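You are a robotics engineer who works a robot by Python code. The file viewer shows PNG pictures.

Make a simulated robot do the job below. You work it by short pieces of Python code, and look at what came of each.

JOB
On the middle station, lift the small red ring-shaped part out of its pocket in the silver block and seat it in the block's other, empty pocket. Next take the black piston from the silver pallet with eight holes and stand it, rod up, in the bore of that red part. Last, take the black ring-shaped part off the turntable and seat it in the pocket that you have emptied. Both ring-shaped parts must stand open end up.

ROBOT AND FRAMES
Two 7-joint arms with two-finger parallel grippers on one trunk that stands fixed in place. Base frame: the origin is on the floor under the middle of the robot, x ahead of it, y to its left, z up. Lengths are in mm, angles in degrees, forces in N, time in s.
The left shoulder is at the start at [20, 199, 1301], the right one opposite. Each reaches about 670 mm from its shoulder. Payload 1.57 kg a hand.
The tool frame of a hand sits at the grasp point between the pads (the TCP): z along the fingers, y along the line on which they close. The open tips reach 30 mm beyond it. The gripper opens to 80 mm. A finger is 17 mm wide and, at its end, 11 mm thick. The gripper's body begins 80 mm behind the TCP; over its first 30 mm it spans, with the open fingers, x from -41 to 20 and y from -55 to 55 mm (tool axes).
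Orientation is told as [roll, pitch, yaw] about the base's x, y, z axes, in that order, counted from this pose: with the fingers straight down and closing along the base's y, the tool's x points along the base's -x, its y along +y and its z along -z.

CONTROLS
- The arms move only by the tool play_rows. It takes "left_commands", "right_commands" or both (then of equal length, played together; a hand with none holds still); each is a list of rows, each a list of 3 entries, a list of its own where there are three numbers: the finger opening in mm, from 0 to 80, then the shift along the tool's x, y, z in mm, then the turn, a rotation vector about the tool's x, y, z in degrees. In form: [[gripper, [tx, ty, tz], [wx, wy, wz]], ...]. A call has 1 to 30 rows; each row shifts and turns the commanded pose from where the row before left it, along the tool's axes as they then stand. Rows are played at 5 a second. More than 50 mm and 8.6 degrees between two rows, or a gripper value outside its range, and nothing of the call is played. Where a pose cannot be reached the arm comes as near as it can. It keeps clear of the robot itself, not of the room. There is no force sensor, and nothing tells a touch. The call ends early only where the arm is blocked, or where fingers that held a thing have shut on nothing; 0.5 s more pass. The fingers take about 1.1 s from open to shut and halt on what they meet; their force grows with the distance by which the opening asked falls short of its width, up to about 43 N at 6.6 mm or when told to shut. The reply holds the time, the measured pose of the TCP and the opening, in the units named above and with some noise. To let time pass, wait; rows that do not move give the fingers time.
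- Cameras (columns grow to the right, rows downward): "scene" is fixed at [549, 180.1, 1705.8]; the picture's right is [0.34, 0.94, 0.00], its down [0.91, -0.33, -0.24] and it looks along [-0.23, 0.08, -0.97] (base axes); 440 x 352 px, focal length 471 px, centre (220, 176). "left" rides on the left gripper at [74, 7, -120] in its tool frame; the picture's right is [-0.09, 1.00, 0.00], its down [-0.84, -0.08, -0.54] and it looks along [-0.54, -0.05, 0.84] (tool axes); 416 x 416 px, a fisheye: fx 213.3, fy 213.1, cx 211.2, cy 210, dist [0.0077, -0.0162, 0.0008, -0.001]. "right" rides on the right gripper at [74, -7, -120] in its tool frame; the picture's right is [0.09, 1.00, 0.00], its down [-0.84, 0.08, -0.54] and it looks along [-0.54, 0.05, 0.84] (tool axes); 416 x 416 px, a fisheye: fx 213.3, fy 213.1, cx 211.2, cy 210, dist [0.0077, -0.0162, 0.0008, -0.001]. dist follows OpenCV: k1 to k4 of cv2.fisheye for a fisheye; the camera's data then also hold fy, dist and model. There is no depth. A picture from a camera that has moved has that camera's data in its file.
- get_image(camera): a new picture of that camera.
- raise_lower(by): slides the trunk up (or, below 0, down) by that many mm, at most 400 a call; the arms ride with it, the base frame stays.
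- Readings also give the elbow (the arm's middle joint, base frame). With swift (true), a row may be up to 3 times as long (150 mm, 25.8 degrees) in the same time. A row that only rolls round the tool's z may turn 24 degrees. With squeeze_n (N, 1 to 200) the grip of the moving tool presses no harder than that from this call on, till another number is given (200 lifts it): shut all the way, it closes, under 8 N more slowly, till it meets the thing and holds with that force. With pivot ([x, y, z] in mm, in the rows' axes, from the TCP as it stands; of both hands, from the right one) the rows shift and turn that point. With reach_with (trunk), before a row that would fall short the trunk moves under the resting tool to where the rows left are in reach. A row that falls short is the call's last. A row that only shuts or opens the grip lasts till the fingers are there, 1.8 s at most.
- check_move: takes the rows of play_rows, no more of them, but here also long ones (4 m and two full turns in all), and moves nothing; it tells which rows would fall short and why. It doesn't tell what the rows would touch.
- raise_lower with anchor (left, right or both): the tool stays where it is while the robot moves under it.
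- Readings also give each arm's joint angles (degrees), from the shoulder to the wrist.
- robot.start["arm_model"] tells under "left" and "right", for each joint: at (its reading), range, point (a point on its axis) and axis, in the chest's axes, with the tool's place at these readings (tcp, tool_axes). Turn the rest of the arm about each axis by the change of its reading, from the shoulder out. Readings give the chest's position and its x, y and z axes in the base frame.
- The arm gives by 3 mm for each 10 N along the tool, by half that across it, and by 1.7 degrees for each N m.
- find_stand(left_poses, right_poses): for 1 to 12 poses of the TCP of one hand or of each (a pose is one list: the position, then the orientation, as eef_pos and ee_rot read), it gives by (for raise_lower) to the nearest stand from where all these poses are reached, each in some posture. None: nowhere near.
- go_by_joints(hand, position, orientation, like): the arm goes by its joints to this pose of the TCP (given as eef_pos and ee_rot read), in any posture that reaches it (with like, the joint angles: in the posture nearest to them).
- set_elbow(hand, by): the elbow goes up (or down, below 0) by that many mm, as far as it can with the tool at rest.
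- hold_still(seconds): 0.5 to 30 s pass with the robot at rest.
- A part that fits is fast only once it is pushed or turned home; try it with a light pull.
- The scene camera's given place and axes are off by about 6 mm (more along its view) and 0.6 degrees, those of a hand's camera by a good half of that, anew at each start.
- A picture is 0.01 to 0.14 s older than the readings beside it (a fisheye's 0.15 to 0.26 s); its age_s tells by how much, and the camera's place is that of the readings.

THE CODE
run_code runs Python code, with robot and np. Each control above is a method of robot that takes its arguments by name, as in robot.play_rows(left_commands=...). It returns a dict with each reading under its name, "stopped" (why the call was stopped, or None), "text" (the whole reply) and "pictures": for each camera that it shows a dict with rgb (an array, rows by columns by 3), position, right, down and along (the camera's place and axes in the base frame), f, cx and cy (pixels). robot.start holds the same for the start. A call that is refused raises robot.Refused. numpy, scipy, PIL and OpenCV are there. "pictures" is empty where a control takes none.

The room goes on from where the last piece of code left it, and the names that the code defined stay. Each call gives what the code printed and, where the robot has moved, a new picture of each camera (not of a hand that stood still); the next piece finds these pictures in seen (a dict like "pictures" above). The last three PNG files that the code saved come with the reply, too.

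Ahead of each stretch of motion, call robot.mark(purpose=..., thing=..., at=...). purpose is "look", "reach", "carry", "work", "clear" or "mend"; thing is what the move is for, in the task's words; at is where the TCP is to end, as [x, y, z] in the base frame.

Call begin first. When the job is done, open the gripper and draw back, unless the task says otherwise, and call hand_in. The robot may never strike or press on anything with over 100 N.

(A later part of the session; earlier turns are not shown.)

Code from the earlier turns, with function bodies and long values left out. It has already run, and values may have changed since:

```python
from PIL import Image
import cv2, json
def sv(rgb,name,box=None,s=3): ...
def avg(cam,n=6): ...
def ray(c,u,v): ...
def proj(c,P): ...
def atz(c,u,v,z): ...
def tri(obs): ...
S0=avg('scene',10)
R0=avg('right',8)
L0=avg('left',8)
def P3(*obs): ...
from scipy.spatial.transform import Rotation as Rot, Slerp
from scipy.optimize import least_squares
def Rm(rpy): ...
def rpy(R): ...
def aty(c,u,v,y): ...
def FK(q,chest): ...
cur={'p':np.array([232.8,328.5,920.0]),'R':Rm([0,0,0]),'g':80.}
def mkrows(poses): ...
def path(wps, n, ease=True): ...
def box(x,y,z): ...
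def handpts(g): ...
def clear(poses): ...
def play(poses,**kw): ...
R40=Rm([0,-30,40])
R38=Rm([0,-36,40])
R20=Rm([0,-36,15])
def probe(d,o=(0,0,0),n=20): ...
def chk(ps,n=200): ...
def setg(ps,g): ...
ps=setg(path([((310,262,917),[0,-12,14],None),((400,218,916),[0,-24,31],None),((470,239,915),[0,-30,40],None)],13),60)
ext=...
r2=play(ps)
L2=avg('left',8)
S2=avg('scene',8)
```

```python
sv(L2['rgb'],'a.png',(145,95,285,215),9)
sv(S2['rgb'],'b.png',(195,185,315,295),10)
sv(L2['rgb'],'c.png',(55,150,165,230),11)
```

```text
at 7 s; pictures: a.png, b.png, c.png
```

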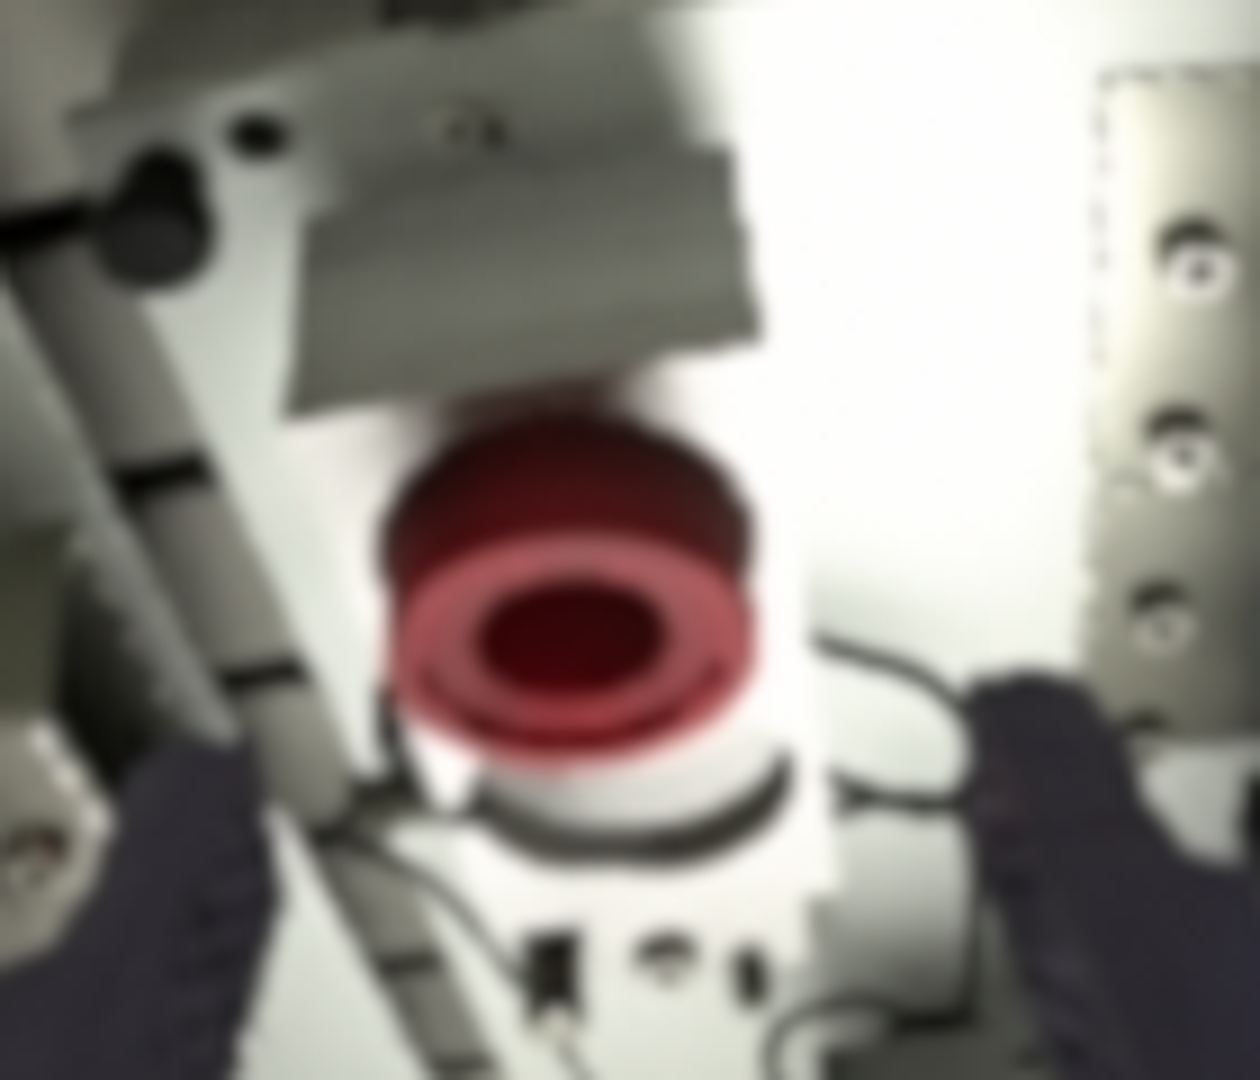

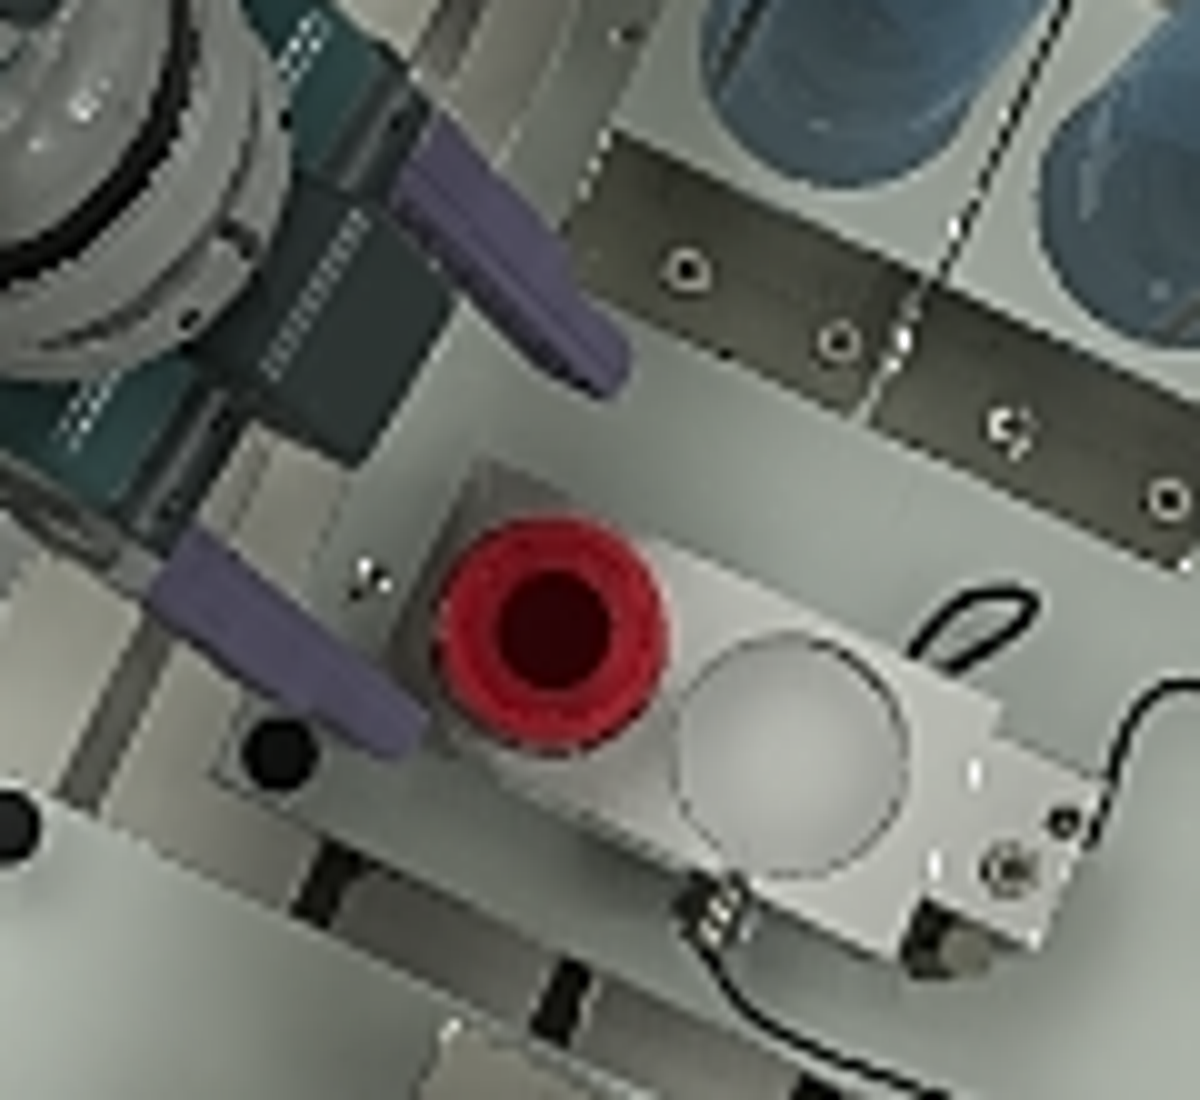

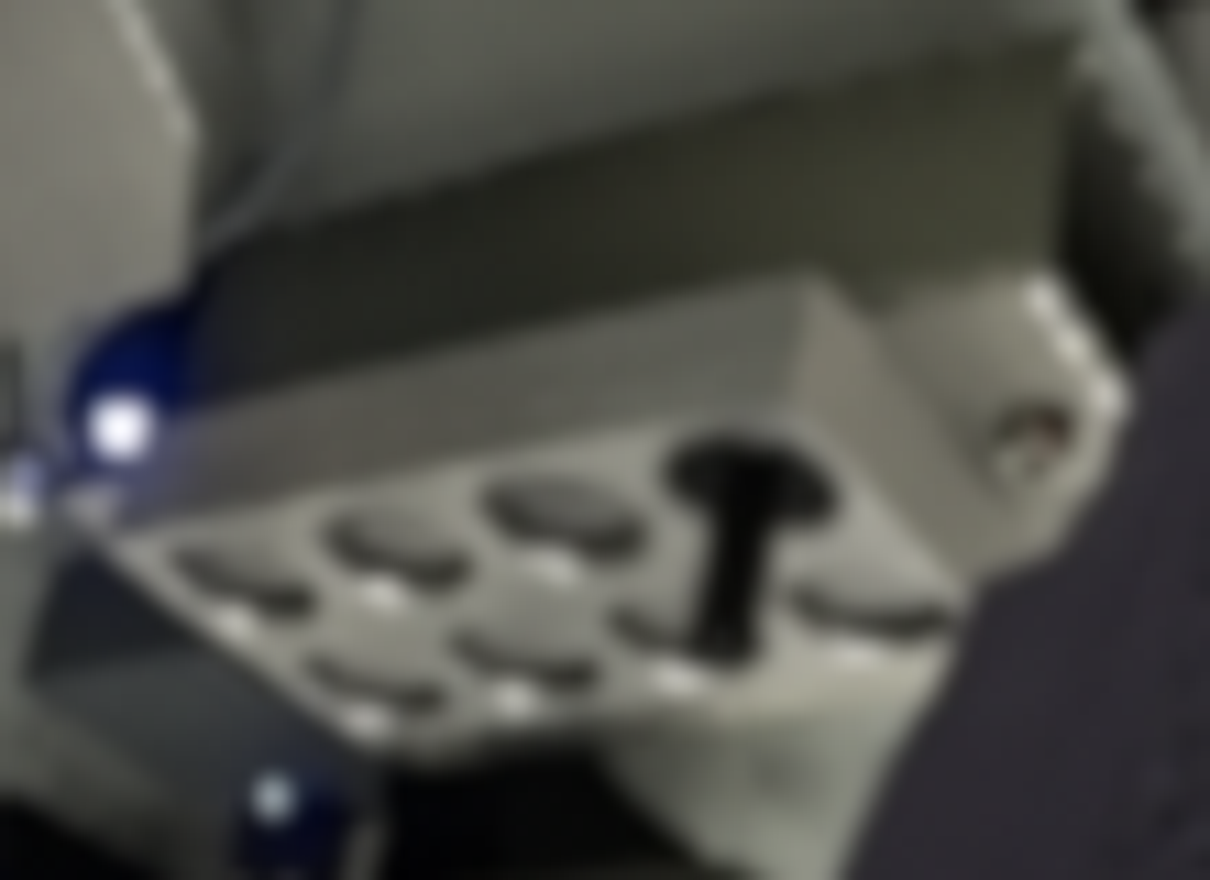

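```python
def cr(x0,y0,s): return lambda X,Y:(x0+X/s-.5,y0+Y/s-.5)
F3=cr(0,0,3)
def orth(r,d,a):
    U,_,V=np.linalg.svd(np.array([r,d,a],float).T); return U@V
MNT={'L':(np.array([74,7,-120.]),orth([-0.0917,0.9958,0],[-0.8366,-0.0767,-0.5423],[-0.54,-0.0503,0.8402])),
     'R':(np.array([74,-7,-120.]),orth([0.0917,0.9958,0],[-0.8366,0.0767,-0.5423],[-0.54,0.0503,0.8402])),
     'S':(np.array(S0['position']),orth(S0['right'],S0['down'],S0['along']))}
INTR={'L':L0,'R':R0,'S':S0}
VIEWS={'S':('S',np.zeros(3),np.eye(3)),
 'L0':('L',np.array([232.8,328.5,1120]),Rm([0,0,0])),'L1':('L',np.array([232.7,328.6,919.8]),Rm([0,0,0])),
 'R0':('R',np.array([347.2,34.4,1087]),Rm([0,0,0])),'R1':('R',np.array([347.2,34.4,887]),Rm([0,0,0])),
 'L2':('L',)+FK(r2['left_joint angles'],[0,0,1101])}
sb=cr(195,185,10);sa=cr(200,215,8);la=cr(145,95,9);lc=cr(55,150,11);l0=cr(140,170,8);l0b=cr(270,110,7);l0f=cr(80,150,5);s0c=cr(190,0,9);s0b=cr(310,20,6);r0c=cr(200,150,6)
OBS={
 'scr1':{'S':sb(688,270),'L2':la(1200,268)},'scr2':{'S':sb(840,342),'L2':la(1183,455)},'scr3':{'S':sb(1010,427),'L2':la(1162,625)},
 'knobA':{'S':sb(280,753),'L2':la(155,240)},'holeA':{'S':sa(193,312),'L2':la(257,134)},
 'blkL':{'S':sb(482,456),'L2':la(763,343)},'blkR':{'S':sa(248,322),'L2':la(285,420)},
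 'bore':{'S':sb(553,630),'L2':la(571,637),'L0':l0(420,574)},
 'extscr':{'S':sb(1008,868),'L2':la(667,968)},
 'palC':{'S':sa(246,648),'L2':lc(795,398)},'palscr':{'S':sa(400,660),'L2':lc(1025,452)},
 'knobB':{'S':F3(586,803),'L2':F3(343,297),'R0':r0c(362,310),'L0':l0(115,510),'R1':F3(858,818)},
 'knobC':{'S':F3(796,511),'L2':F3(1043,309),'L0':l0(663,97),'R0':r0c(897,46),'L1':F3(688,727)},
 'bluebtn':{'S':F3(435,818),'R0':F3(640,493),'R1':F3(645,620)},
 'blue2':{'S':F3(695,312),'R0':F3(1025,224),'L0':F3(646,272),'L1':F3(654,277),'R1':F3(1190,240)},
 'yellow':{'S':F3(745,213),'R0':F3(1089,185),'L0':F3(718,193),'L1':F3(771,156)},
 'green':{'S':F3(795,120),'L0':F3(791,122),'L1':F3(877,59)},
 'tube1':{'S':F3(879,502),'R0':r0c(1180,478),'L0':l0(748,745)},'tube2':{'S':F3(1002,558),'R0':r0c(1188,605)},
 'black':{'S':s0b(355,531),'L0':l0b(397,553),'L1':F3(1168,803)},
 'pscr1':{'S':F3(624,351),'L1':F3(538,307),'R1':F3(1116,212)},'pscr2':{'S':F3(561,467),'L1':F3(432,453),'R1':F3(997,289)},
 'lcd1':{'S':F3(578,730),'L2':F3(494,67),'R0':F3(774,477)},'lcd2':{'S':F3(511,866),'L2':F3(283,147),'R0':F3(677,546),'R1':F3(697,686)},
}
# finger tip corners: (view of camera, view giving the tool pose, side, xsign, opening, pixel)
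FOBS=[('L0','L0',-1,1,80,l0f(407,142)),('L0','L0',-1,-1,80,l0f(424,222)),('L0','L0',1,1,80,l0f(926,95)),('L0','L0',1,-1,80,l0f(922,168)),
 ('L2','L2',-1,1,60,la(245,742)),('L2','L2',-1,-1,60,la(280,890)),('L2','L2',1,1,60,la(972,685)),
 ('S','L2',1,-1,60,sb(605,402)),('S','L2',1,1,60,sb(530,362)),('S','L2',-1,-1,60,sb(433,718)),
 ('S','L0',-1,-1,80,s0c(277,494)),('S','L0',1,-1,80,s0c(763,340)),('S','L0',1,1,80,s0c(727,250))]
CAL={k:np.zeros(6) for k in 'LRS'};DV={}
def vpose(v,DV):
    k,p,R=VIEWS[v];d=DV.get(v)
    if d is not None: p=p+d[:3];R=Rot.from_rotvec(np.radians(d[3:])).as_matrix()@R
    return p,R
def camat(k,p,R,cal=None):
    cal=cal or CAL
    t,M=MNT[k];t=t+cal[k][:3];M=M@Rot.from_rotvec(np.radians(cal[k][3:])).as_matrix()
    c={a:b for a,b in INTR[k].items() if a!='rgb'};W=R@M
    c.update(position=p+R@t,right=W[:,0],down=W[:,1],along=W[:,2]);return c
def cam(v,cal=None,dv=None):
    return camat(VIEWS[v][0],*vpose(v,DV if dv is None else dv),cal)
def BA(show=True):
    global CAL,DV,PT,FW
    names=list(OBS);vs=[v for v in VIEWS if v!='S']
    X0=[tri([(cam(v),*uv) for v,uv in OBS[n].items()])[0] for n in names]
    x0=np.r_[np.zeros(18+6*len(vs)),7,30,0,np.ravel(X0)]
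    def un(x):
        cal={k:x[6*i:6*i+6] for i,k in enumerate('LRS')};dv={v:x[18+6*i:24+6*i] for i,v in enumerate(vs)};j=18+6*len(vs)
        return cal,dv,x[j:j+3],x[j+3:].reshape(-1,3)
    def res(x,lab=False):
        cal,dv,fw,X=un(x);C={v:cam(v,cal,dv) for v in VIEWS};o=[];L=[]
        for n,P in zip(names,X):
            for v,uv in OBS[n].items(): e=proj(C[v],P)-uv;o.append(e/(0.3 if v=='S' else 0.45));L.append((n,v,e))
        for v,tv,sd,xs,g,uv in FOBS:
            p,R=vpose(tv,dv);e=proj(C[v],p+R@[xs*fw[0],sd*(g/2+fw[2]),fw[1]])-uv;o.append(e/0.7);L.append(('fing',v+tv+str((sd,xs)),e))
        for k in 'LR': o.append(cal[k]/[2.5,2.5,2.5,.3,.3,.3])
        o.append(cal['S']/[5,5,8,.5,.5,.5])
        for v in vs:o.append(dv[v]/[.5,.5,.5,.1,.1,.1])
        o.append((fw-[7,30,0])/[2,.5,.5])
        return L if lab else np.concatenate(o)
    s=least_squares(res,x0,loss='soft_l1');CAL,DV,FW,X=un(s.x);PT=dict(zip(names,X))
    if show:
        print('cost',s.cost,{k:v.round(2) for k,v in CAL.items()},FW.round(2));print({k:v.round(2) for k,v in DV.items()})
        print({n:PT[n].round(1).tolist() for n in names})
        print([(a,b,e.round(1).tolist()) for a,b,e in res(s.x,True) if np.abs(e).max()>0.8])
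BA()
```

```text
cost 29.825024107346444 {'L': array([-1.11, -1.89, -3.91, -0.26,  0.09,  0.23]), 'R': array([-2.87, -2.74, -1.36, -0.11,  0.17,  0.12]), 'S': array([-0.22, -5.66, -2.3 , -0.3 ,  0.36, -0.84])} [ 7.5  29.93  1.47]
{'L0': array([-0.01,  0.37,  0.11,  0.03, -0.02,  0.01]), 'L1': array([ 0.49, -0.1 , -0.06, -0.01, -0.04,  0.  ]), 'R0': array([ 0.14,  0.08,  0.1 ,  0.05, -0.01, -0.01]), 'R1': array([-0.06, -0.16, -0.05, -0.02,  0.01,  0.01]), 'L2': array([-0.74, -0.08, -0.09, -0.02,  0.05,  0.01])}
{'scr1': [439.8, 308.9, 813.7], 'scr2': [462.4, 331.2, 814.7], 'scr3': [488.0, 356.0, 814.8], 'knobA': [500.4, 205.2, 818.4], 'holeA': [489.5, 211.2, 807.4], 'blkL': [463.2, 256.9, 840.9], 'blkR': [497.8, 221.3, 841.4], 'bore': [498.0, 256.9, 855.6], 'extscr': [563.7, 320.5, 845.6], 'palC': [564.7, 196.7, 860.1], 'palscr': [578.6, 227.0, 849.4], 'knobB': [496.1, 152.6, 817.5], 'knobC': [364.3, 340.2, 816.9], 'bluebtn': [464.7, 48.1, 703.2], 'blue2': [169.9, 343.4, 703.1], 'yellow': [106.4, 406.7, 705.1], 'green': [42.1, 471.9, 700.1], 'tube1': [414.1, 345.2, 1011.6], 'tube2': [461.6, 392.7, 1012.5], 'black': [340.7, 533.1, 924.7], 'pscr1': [179.2, 282.4, 696.9], 'pscr2': [251.7, 209.1, 698.3], 'lcd1': [439.6, 159.8, 701.5], 'lcd2': [513.1, 86.8, 696.8]}
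[('palscr', 'L2', [0.9, 0.1]), ('fing', 'L0L0(1, -1)', [0.0, 2.7]), ('fing', 'L2L2(1, 1)', [-0.5, -0.9]), ('fing', 'SL2(-1, -1)', [-1.1, -0.7]), ('fing', 'SL0(1, 1)', [-0.0, 1.3])]
at 7 s; pictures: none, as the robot has not moved
```

```python
def circ(c,r,z=None,n=72,a0=0,a1=360):
    a=np.radians(np.linspace(a0,a1,n));z=c[2] if z is None else z
    return np.c_[c[0]+r*np.cos(a),c[1]+r*np.sin(a),np.full(n,z)]
def ov(img,c,curves,name,box,s,gam=1):
    a=255*(np.clip(np.asarray(img,float),0,255)/255)**gam
    im=np.array(Image.fromarray(a.astype(np.uint8)).crop(box).resize(((box[2]-box[0])*s,(box[3]-box[1])*s),Image.BICUBIC))
    cols=[(0,255,0),(0,255,255),(255,255,0),(255,0,255),(80,140,255),(255,140,0)]
    for i,X in enumerate(curves):
        uv=(proj(c,np.asarray(X))+.5-box[:2])*s-.5
        cv2.polylines(im,[np.round(uv*16).astype(np.int32)],False,cols[i%6],1,cv2.LINE_AA,4)
    Image.fromarray(im).save(name)
def fing(p,R,g,ex=1.0):
    return [np.array([[8.5,sd*(g/2+ex),-30],[8.5,sd*(g/2+ex),0],[7.5,sd*(g/2+ex),30],[-7.5,sd*(g/2+ex),30],[-8.5,sd*(g/2+ex),0],[-8.5,sd*(g/2+ex),-30]])@R.T+p for sd in(-1,1)]
cS=cam('S');c2=cam('L2')
top=tri([(cS,*sb(553,632)),(c2,*la(574,655))]);print('ring top',top)
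pk2=atz(cS,*sb(792,757),841);print('pocket2',pk2)
pb=tri([(cS,*sa(280,730)),(c2,*lc(750,480))]);print('piston base',pb)
o,d=ray(c2,*lc(722,655));t=((pb[0]-o)[:2]@d[:2])/(d[:2]@d[:2]);print('rod top',o+t*d)
C=top[0];P=pb[0]
cv=[circ(C,20),circ(C,20,841),circ(C,10,855.6),circ(pk2,21),circ(pk2,21,836),circ(P,10),circ(P,4,P[2]+22)]+fing(*vpose('L2',DV),60)
ov(L2['rgb'],c2,cv,'a.png',(100,125,280,225),8)
ov(S2['rgb'],cS,cv,'b.png',(205,200,305,320),10)
```

```text
ring top (array([498.3, 257. , 857.8]), [0.2, 0.2])
pocket2 [532.60526999 291.55268915 841.        ]
piston base (array([583.4, 197.4, 859.2]), [0.0, 0.0])
rod top [583.36723778 197.59406261 879.66538519]
at 7 s; pictures: a.png, b.png
```

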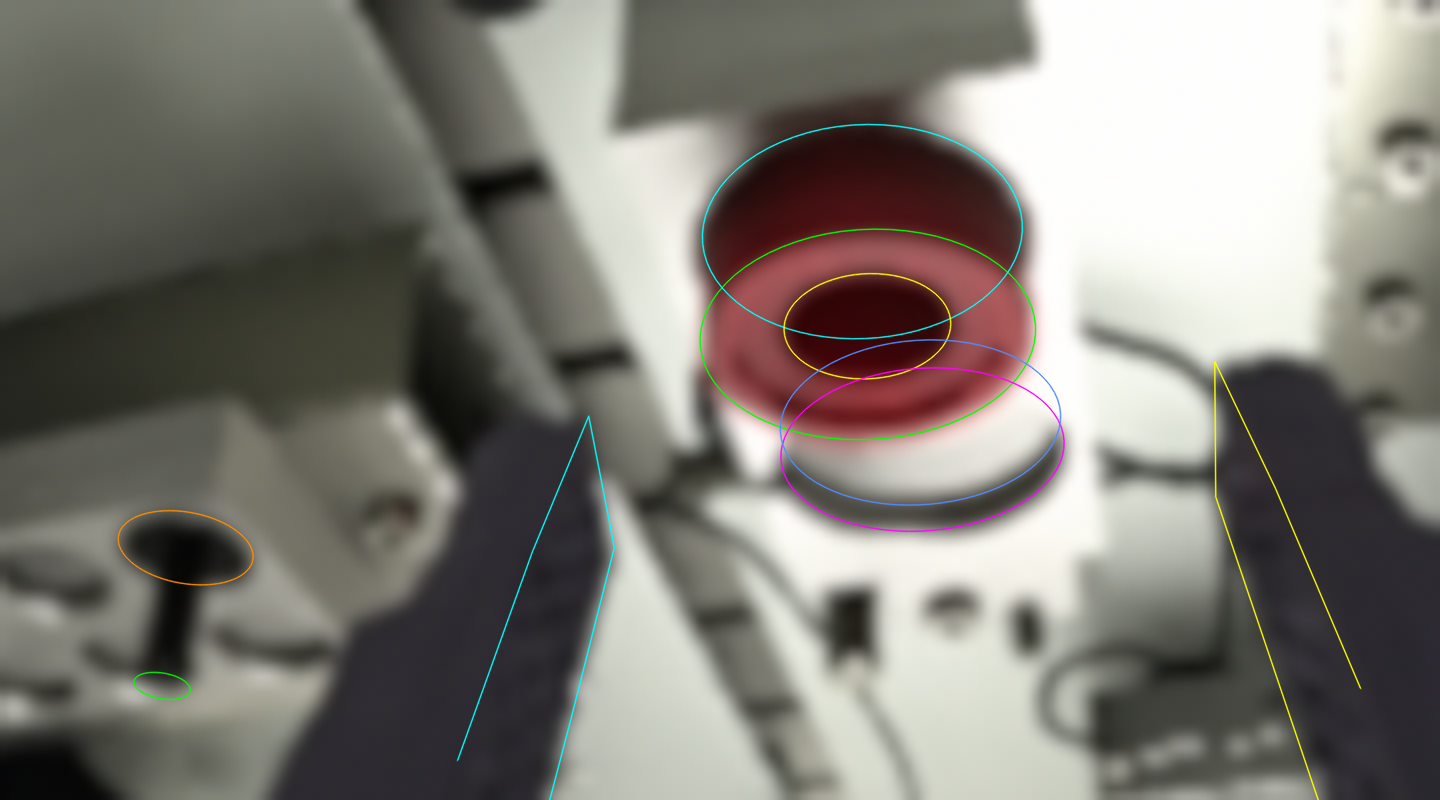

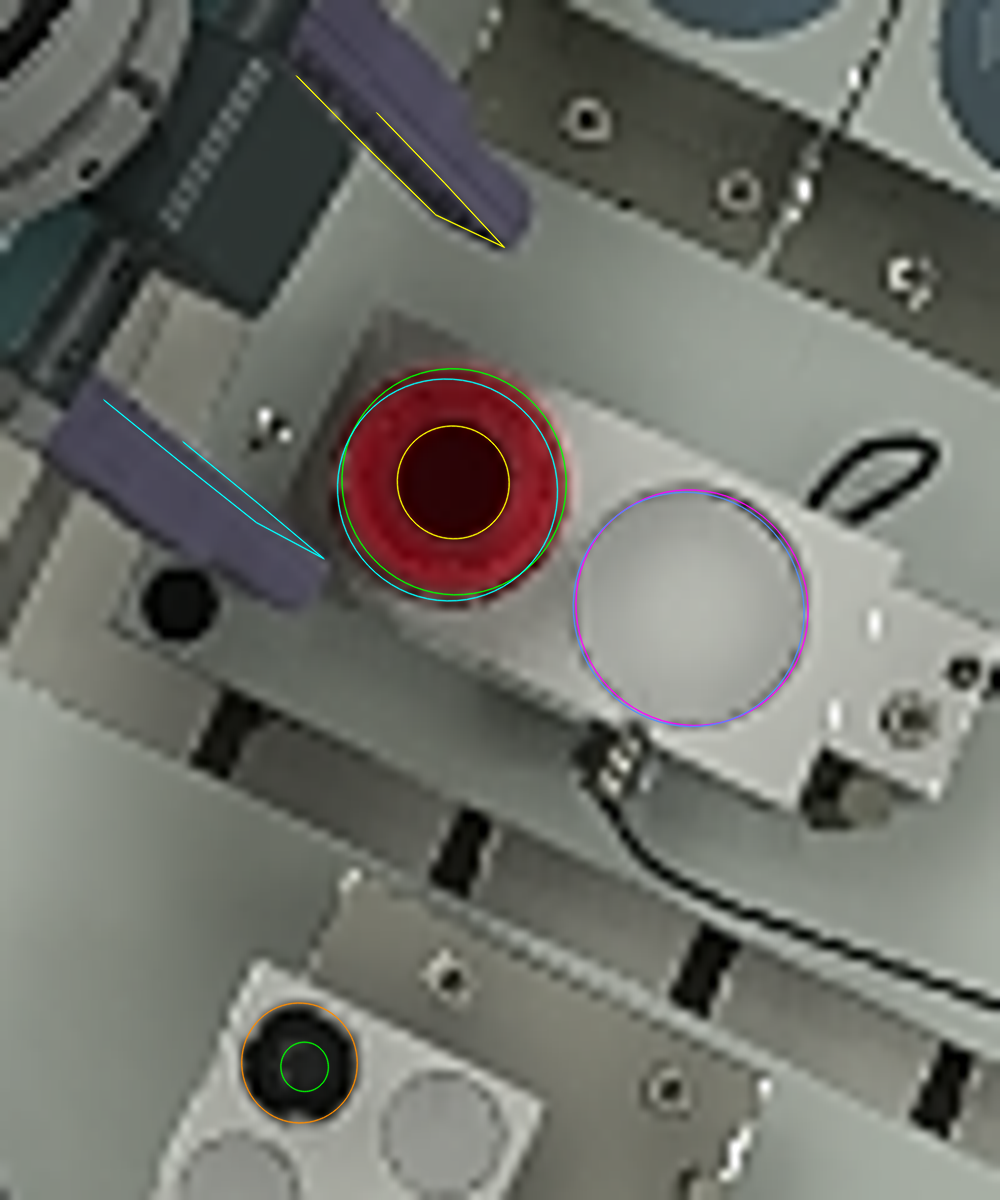

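```python
G1=np.array([490.1,250.4,874.5])
ps=path([(G1,None,None)],6); print(chk(ps),clear(ps))
robot.mark(purpose='reach',thing='small red ring-shaped part',at=G1.tolist())
r3=play(ps)
L3=avg('left',8);S3=avg('scene',8)
VIEWS['L3']=('L',)+FK(r3['left_joint angles'],[0,0,1101])
C=np.array([498.2,257,858.5])
cv=[circ(C,20),circ(C,20,841),circ(C,10,855.6),circ(pk2,21),circ(pk2,21,836),circ(P,10),circ(P,3.5,P[2]+21)]+fing(*vpose('L3',DV),60)
ov(L3['rgb'],cam('L3'),cv,'a.png',(120,130,300,260),7)
ov(S3['rgb'],cS,cv,'b.png',(205,200,305,320),10)
```

```text
every row is in reach 41.8
stopped None | cmd [490.1 250.4 874.5] [ -0. -30.  40.] | read [489.9, 250.3, 873.3] [0.0, -29.6, 40.1] gap 60.0 | FK [489.7 249.7 874.3] [-2.000e-02 -2.969e+01  3.999e+01] chest [-0.2, 0.0, 1100.6] [-476.0, 764.0]
  q [72.2, 32.9, -70.9, 77.0, 44.1, -90.1, 79.4] elbow [227.1, 306.8, 1044.2]
at 8 s; pictures: scene, left, a.png, b.png
```

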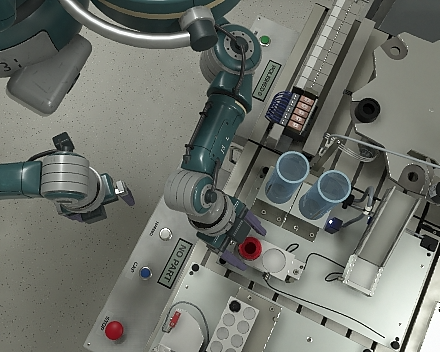

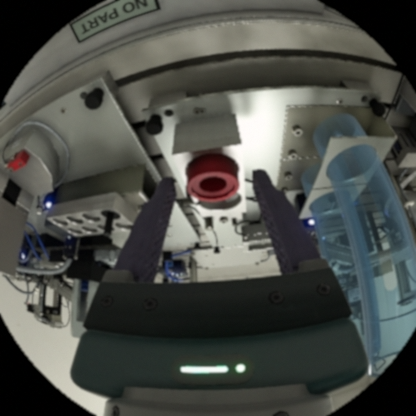

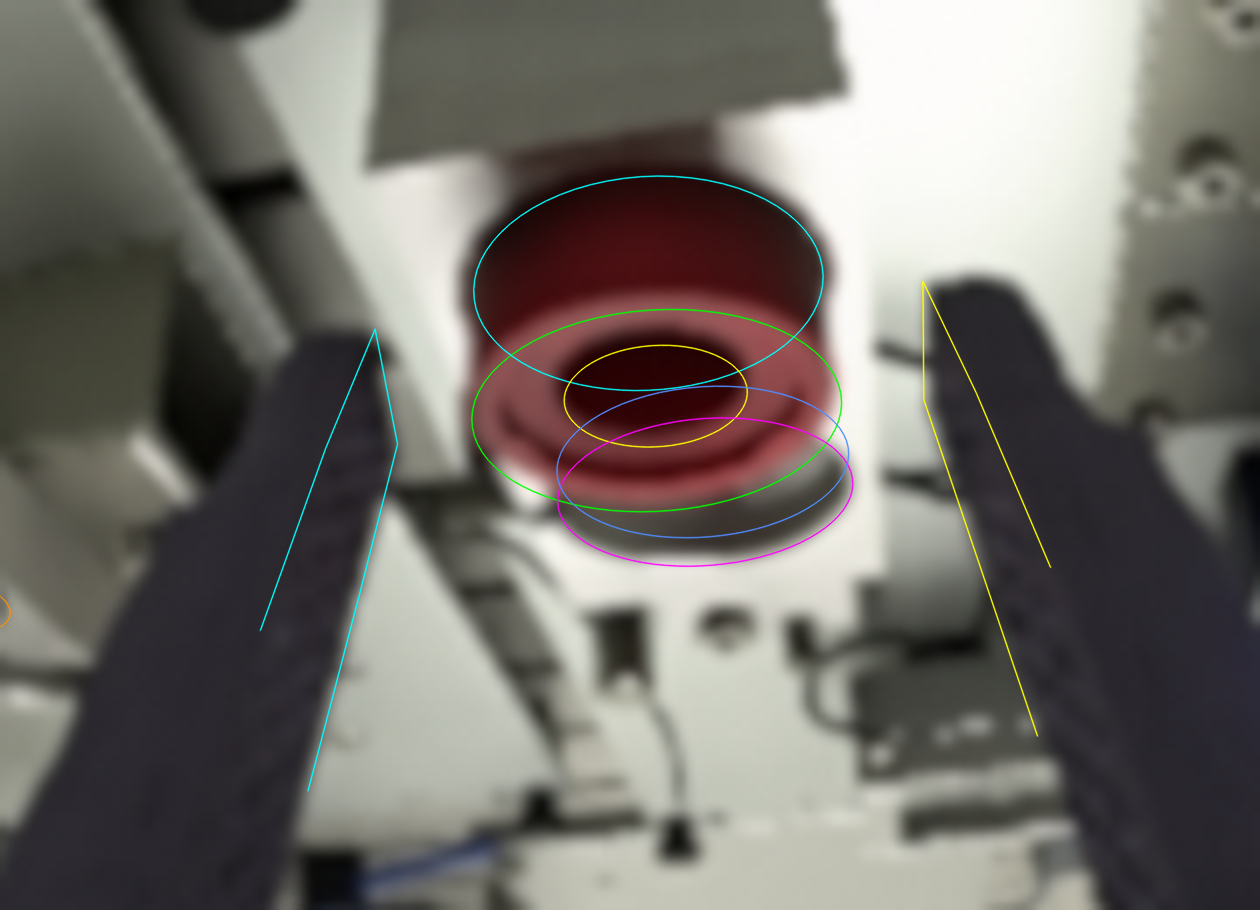

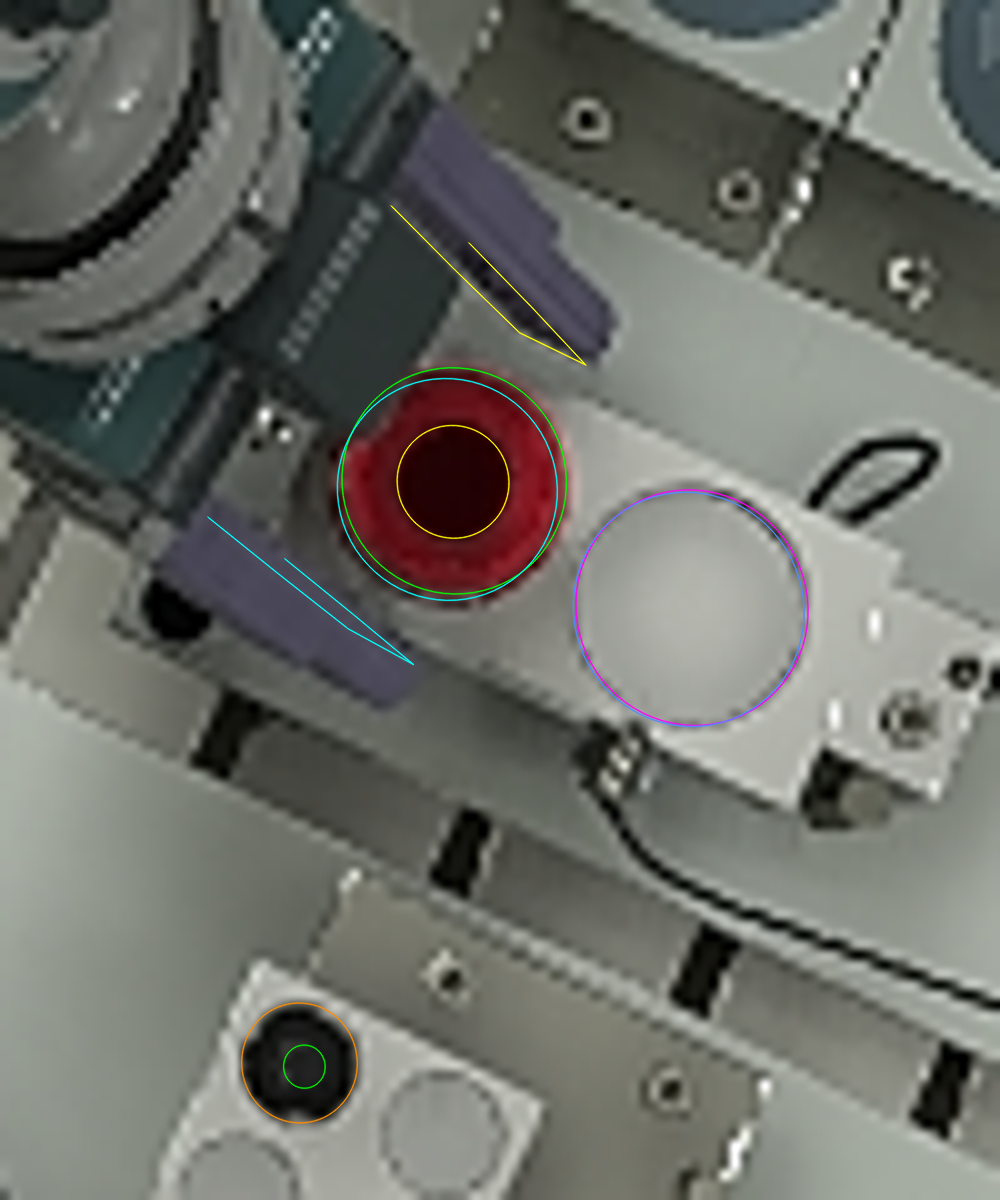

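```python
l3=cr(120,130,7);s3=cr(205,200,10)
for n,uv in {'scr1':l3(1244,19),'scr2':l3(1213,186),'scr3':l3(1181,329),'blkL':l3(851,95),'blkR':l3(365,171),'bore':l3(652,381),'extscr':l3(728,634)}.items(): OBS[n]['L3']=uv
FOBS+=[('S','L3',1,-1,60,s3(590,365)),('S','L3',-1,-1,60,s3(420,668))]
FOBS=[f for f in FOBS if not (f[0]=='L0' and f[2]==1 and f[3]==-1)]
BA()
sv(L3['rgb'],'a.png',(30,70,190,250),7)
sv(L3['rgb'],'b.png',(165,135,265,225),12)
sv(L3['rgb'],'c.png',s=3)
```

```text
cost 29.878382047606305 {'L': array([-1.45, -1.73, -3.51, -0.15,  0.03,  0.17]), 'R': array([-2.49, -3.04, -0.85, -0.08,  0.14,  0.12]), 'S': array([ 0.19, -5.05, -2.77, -0.28,  0.29, -0.8 ])} [ 7.67 29.96  1.36]
{'L0': array([ 0.01,  0.39,  0.11,  0.04, -0.03, -0.  ]), 'L1': array([ 0.33, -0.18, -0.13, -0.02, -0.03,  0.  ]), 'R0': array([ 0.17,  0.09,  0.11,  0.05, -0.01, -0.01]), 'R1': array([-0.09, -0.17, -0.08, -0.02,  0.01,  0.01]), 'L2': array([-1.24, -0.42, -0.67, -0.04,  0.08, -0.  ]), 'L3': array([ 0.11,  0.37,  0.63,  0.02, -0.01,  0.01])}
{'scr1': [439.6, 308.5, 812.7], 'scr2': [462.1, 330.9, 813.4], 'scr3': [487.5, 355.9, 813.2], 'knobA': [500.0, 204.8, 817.4], 'holeA': [489.1, 210.9, 806.3], 'blkL': [462.7, 256.7, 839.6], 'blkR': [497.4, 220.8, 840.4], 'bore': [497.7, 256.6, 854.3], 'extscr': [563.5, 320.3, 843.8], 'palC': [564.4, 196.4, 859.1], 'palscr': [578.3, 226.7, 848.3], 'knobB': [495.7, 152.2, 816.6], 'knobC': [364.0, 340.0, 815.8], 'bluebtn': [464.2, 47.5, 702.5], 'blue2': [169.3, 343.1, 702.3], 'yellow': [105.7, 406.5, 704.1], 'green': [41.0, 472.0, 698.4], 'tube1': [413.9, 345.2, 1010.7], 'tube2': [461.4, 392.6, 1011.6], 'black': [340.5, 533.1, 923.6], 'pscr1': [178.7, 282.1, 696.2], 'pscr2': [251.2, 208.7, 697.6], 'lcd1': [439.1, 159.2, 700.6], 'lcd2': [512.5, 86.3, 696.0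]}
[('palscr', 'L2', [0.8, 0.1]), ('fing', 'L2L2(1, 1)', [-0.6, -0.9]), ('fing', 'SL2(-1, -1)', [-1.0, -0.8]), ('fing', 'SL0(1, 1)', [-0.1, 1.1])]
at 8 s; pictures: a.png, b.png, c.png
```

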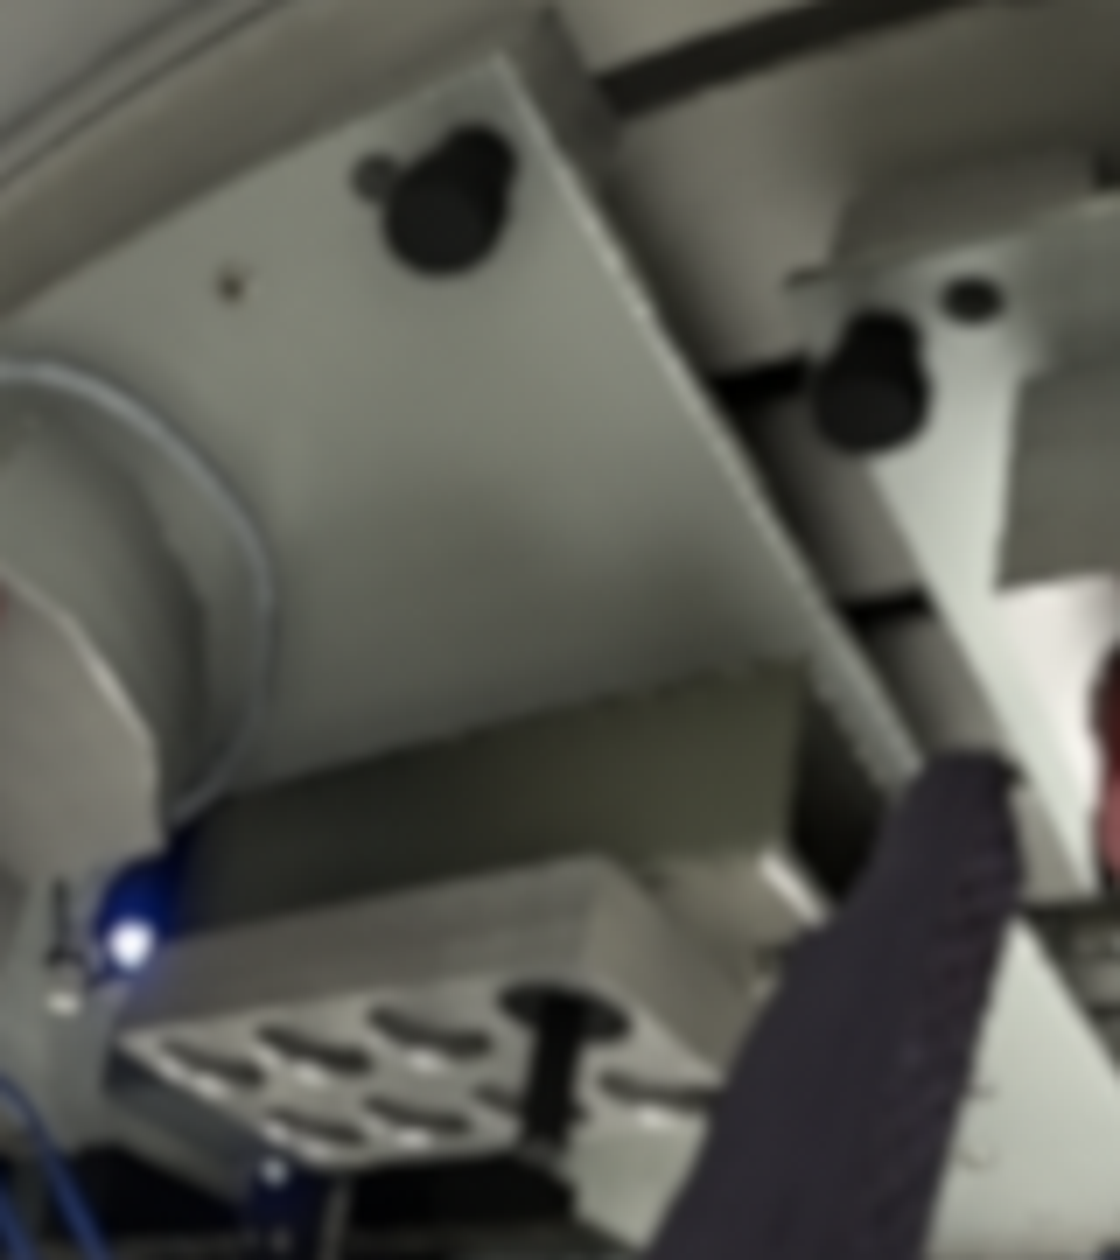

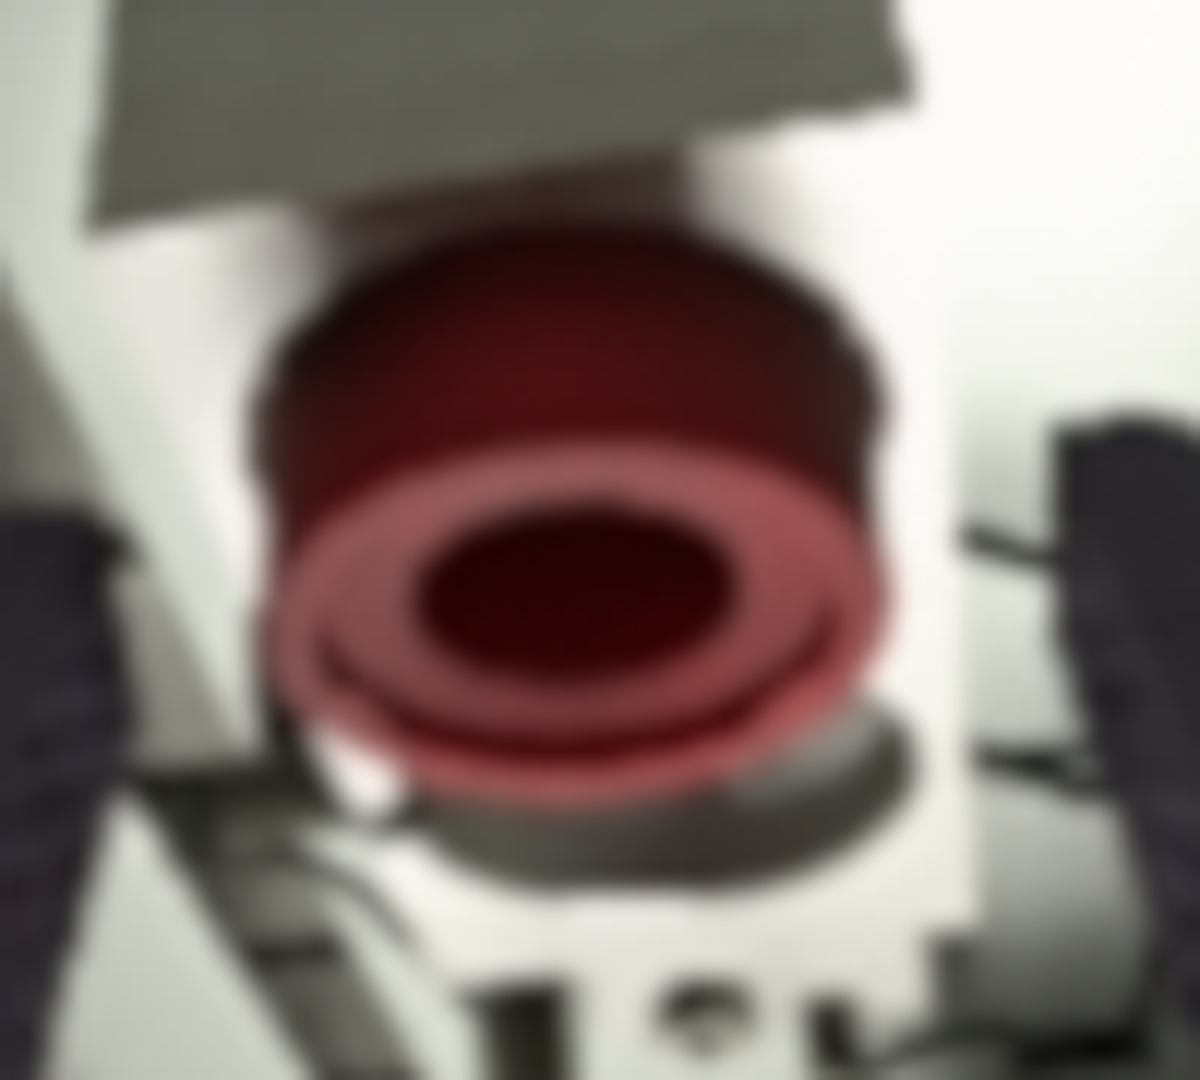

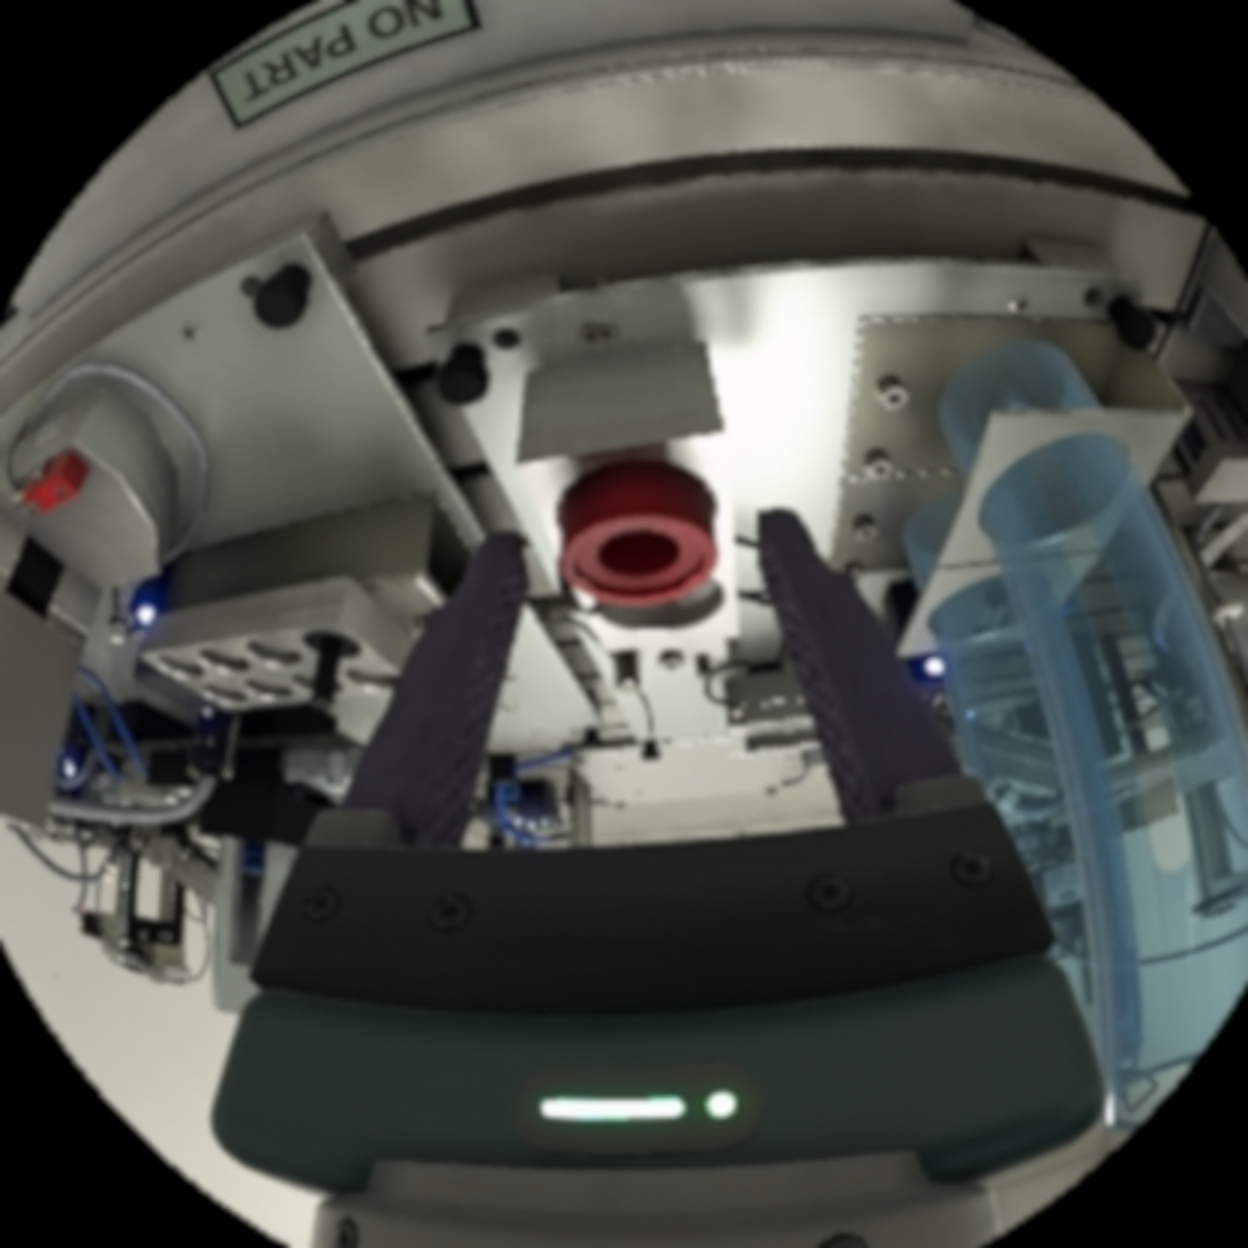

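```python
l3a=cr(30,70,7)
for n,uv in {'knobB':l3a(440,222),'knobA':l3a(868,408),'holeA':l3a(972,300),'palC':l3a(592,962),'knobC':F3(1140,327),'lcd1':F3(481,27),'lcd2':F3(238,127)}.items(): OBS[n]['L3']=uv
BA(False)
G1=cur['p']+[0,0,-1.5]
robot.mark(purpose='reach',thing='small red ring-shaped part',at=G1.tolist())
r4=play([(G1,cur['R'],60),(G1,cur['R'],0)],squeeze_n=20)
L4=avg('left',8);S4=avg('scene',8)
sv(L4['rgb'],'a.png',(150,120,280,230),10);sv(S4['rgb'],'b.png',(205,200,305,320),10)
```

```text
stopped None | cmd [490.1 250.4 873. ] [ -0. -30.  40.] | read [490.2, 249.5, 871.9] [0.0, -29.8, 39.9] gap 39.1 | FK [490.7 249.6 873.3] [ -0.08 -29.78  40.  ] chest [-0.2, 0.0, 1100.6] [-476.0, 764.0]
  q [72.1, 32.7, -70.9, 76.6, 43.9, -89.8, 79.3] elbow [226.7, 308.9, 1042.8]
at 10 s; pictures: scene, left, a.png, b.png
```

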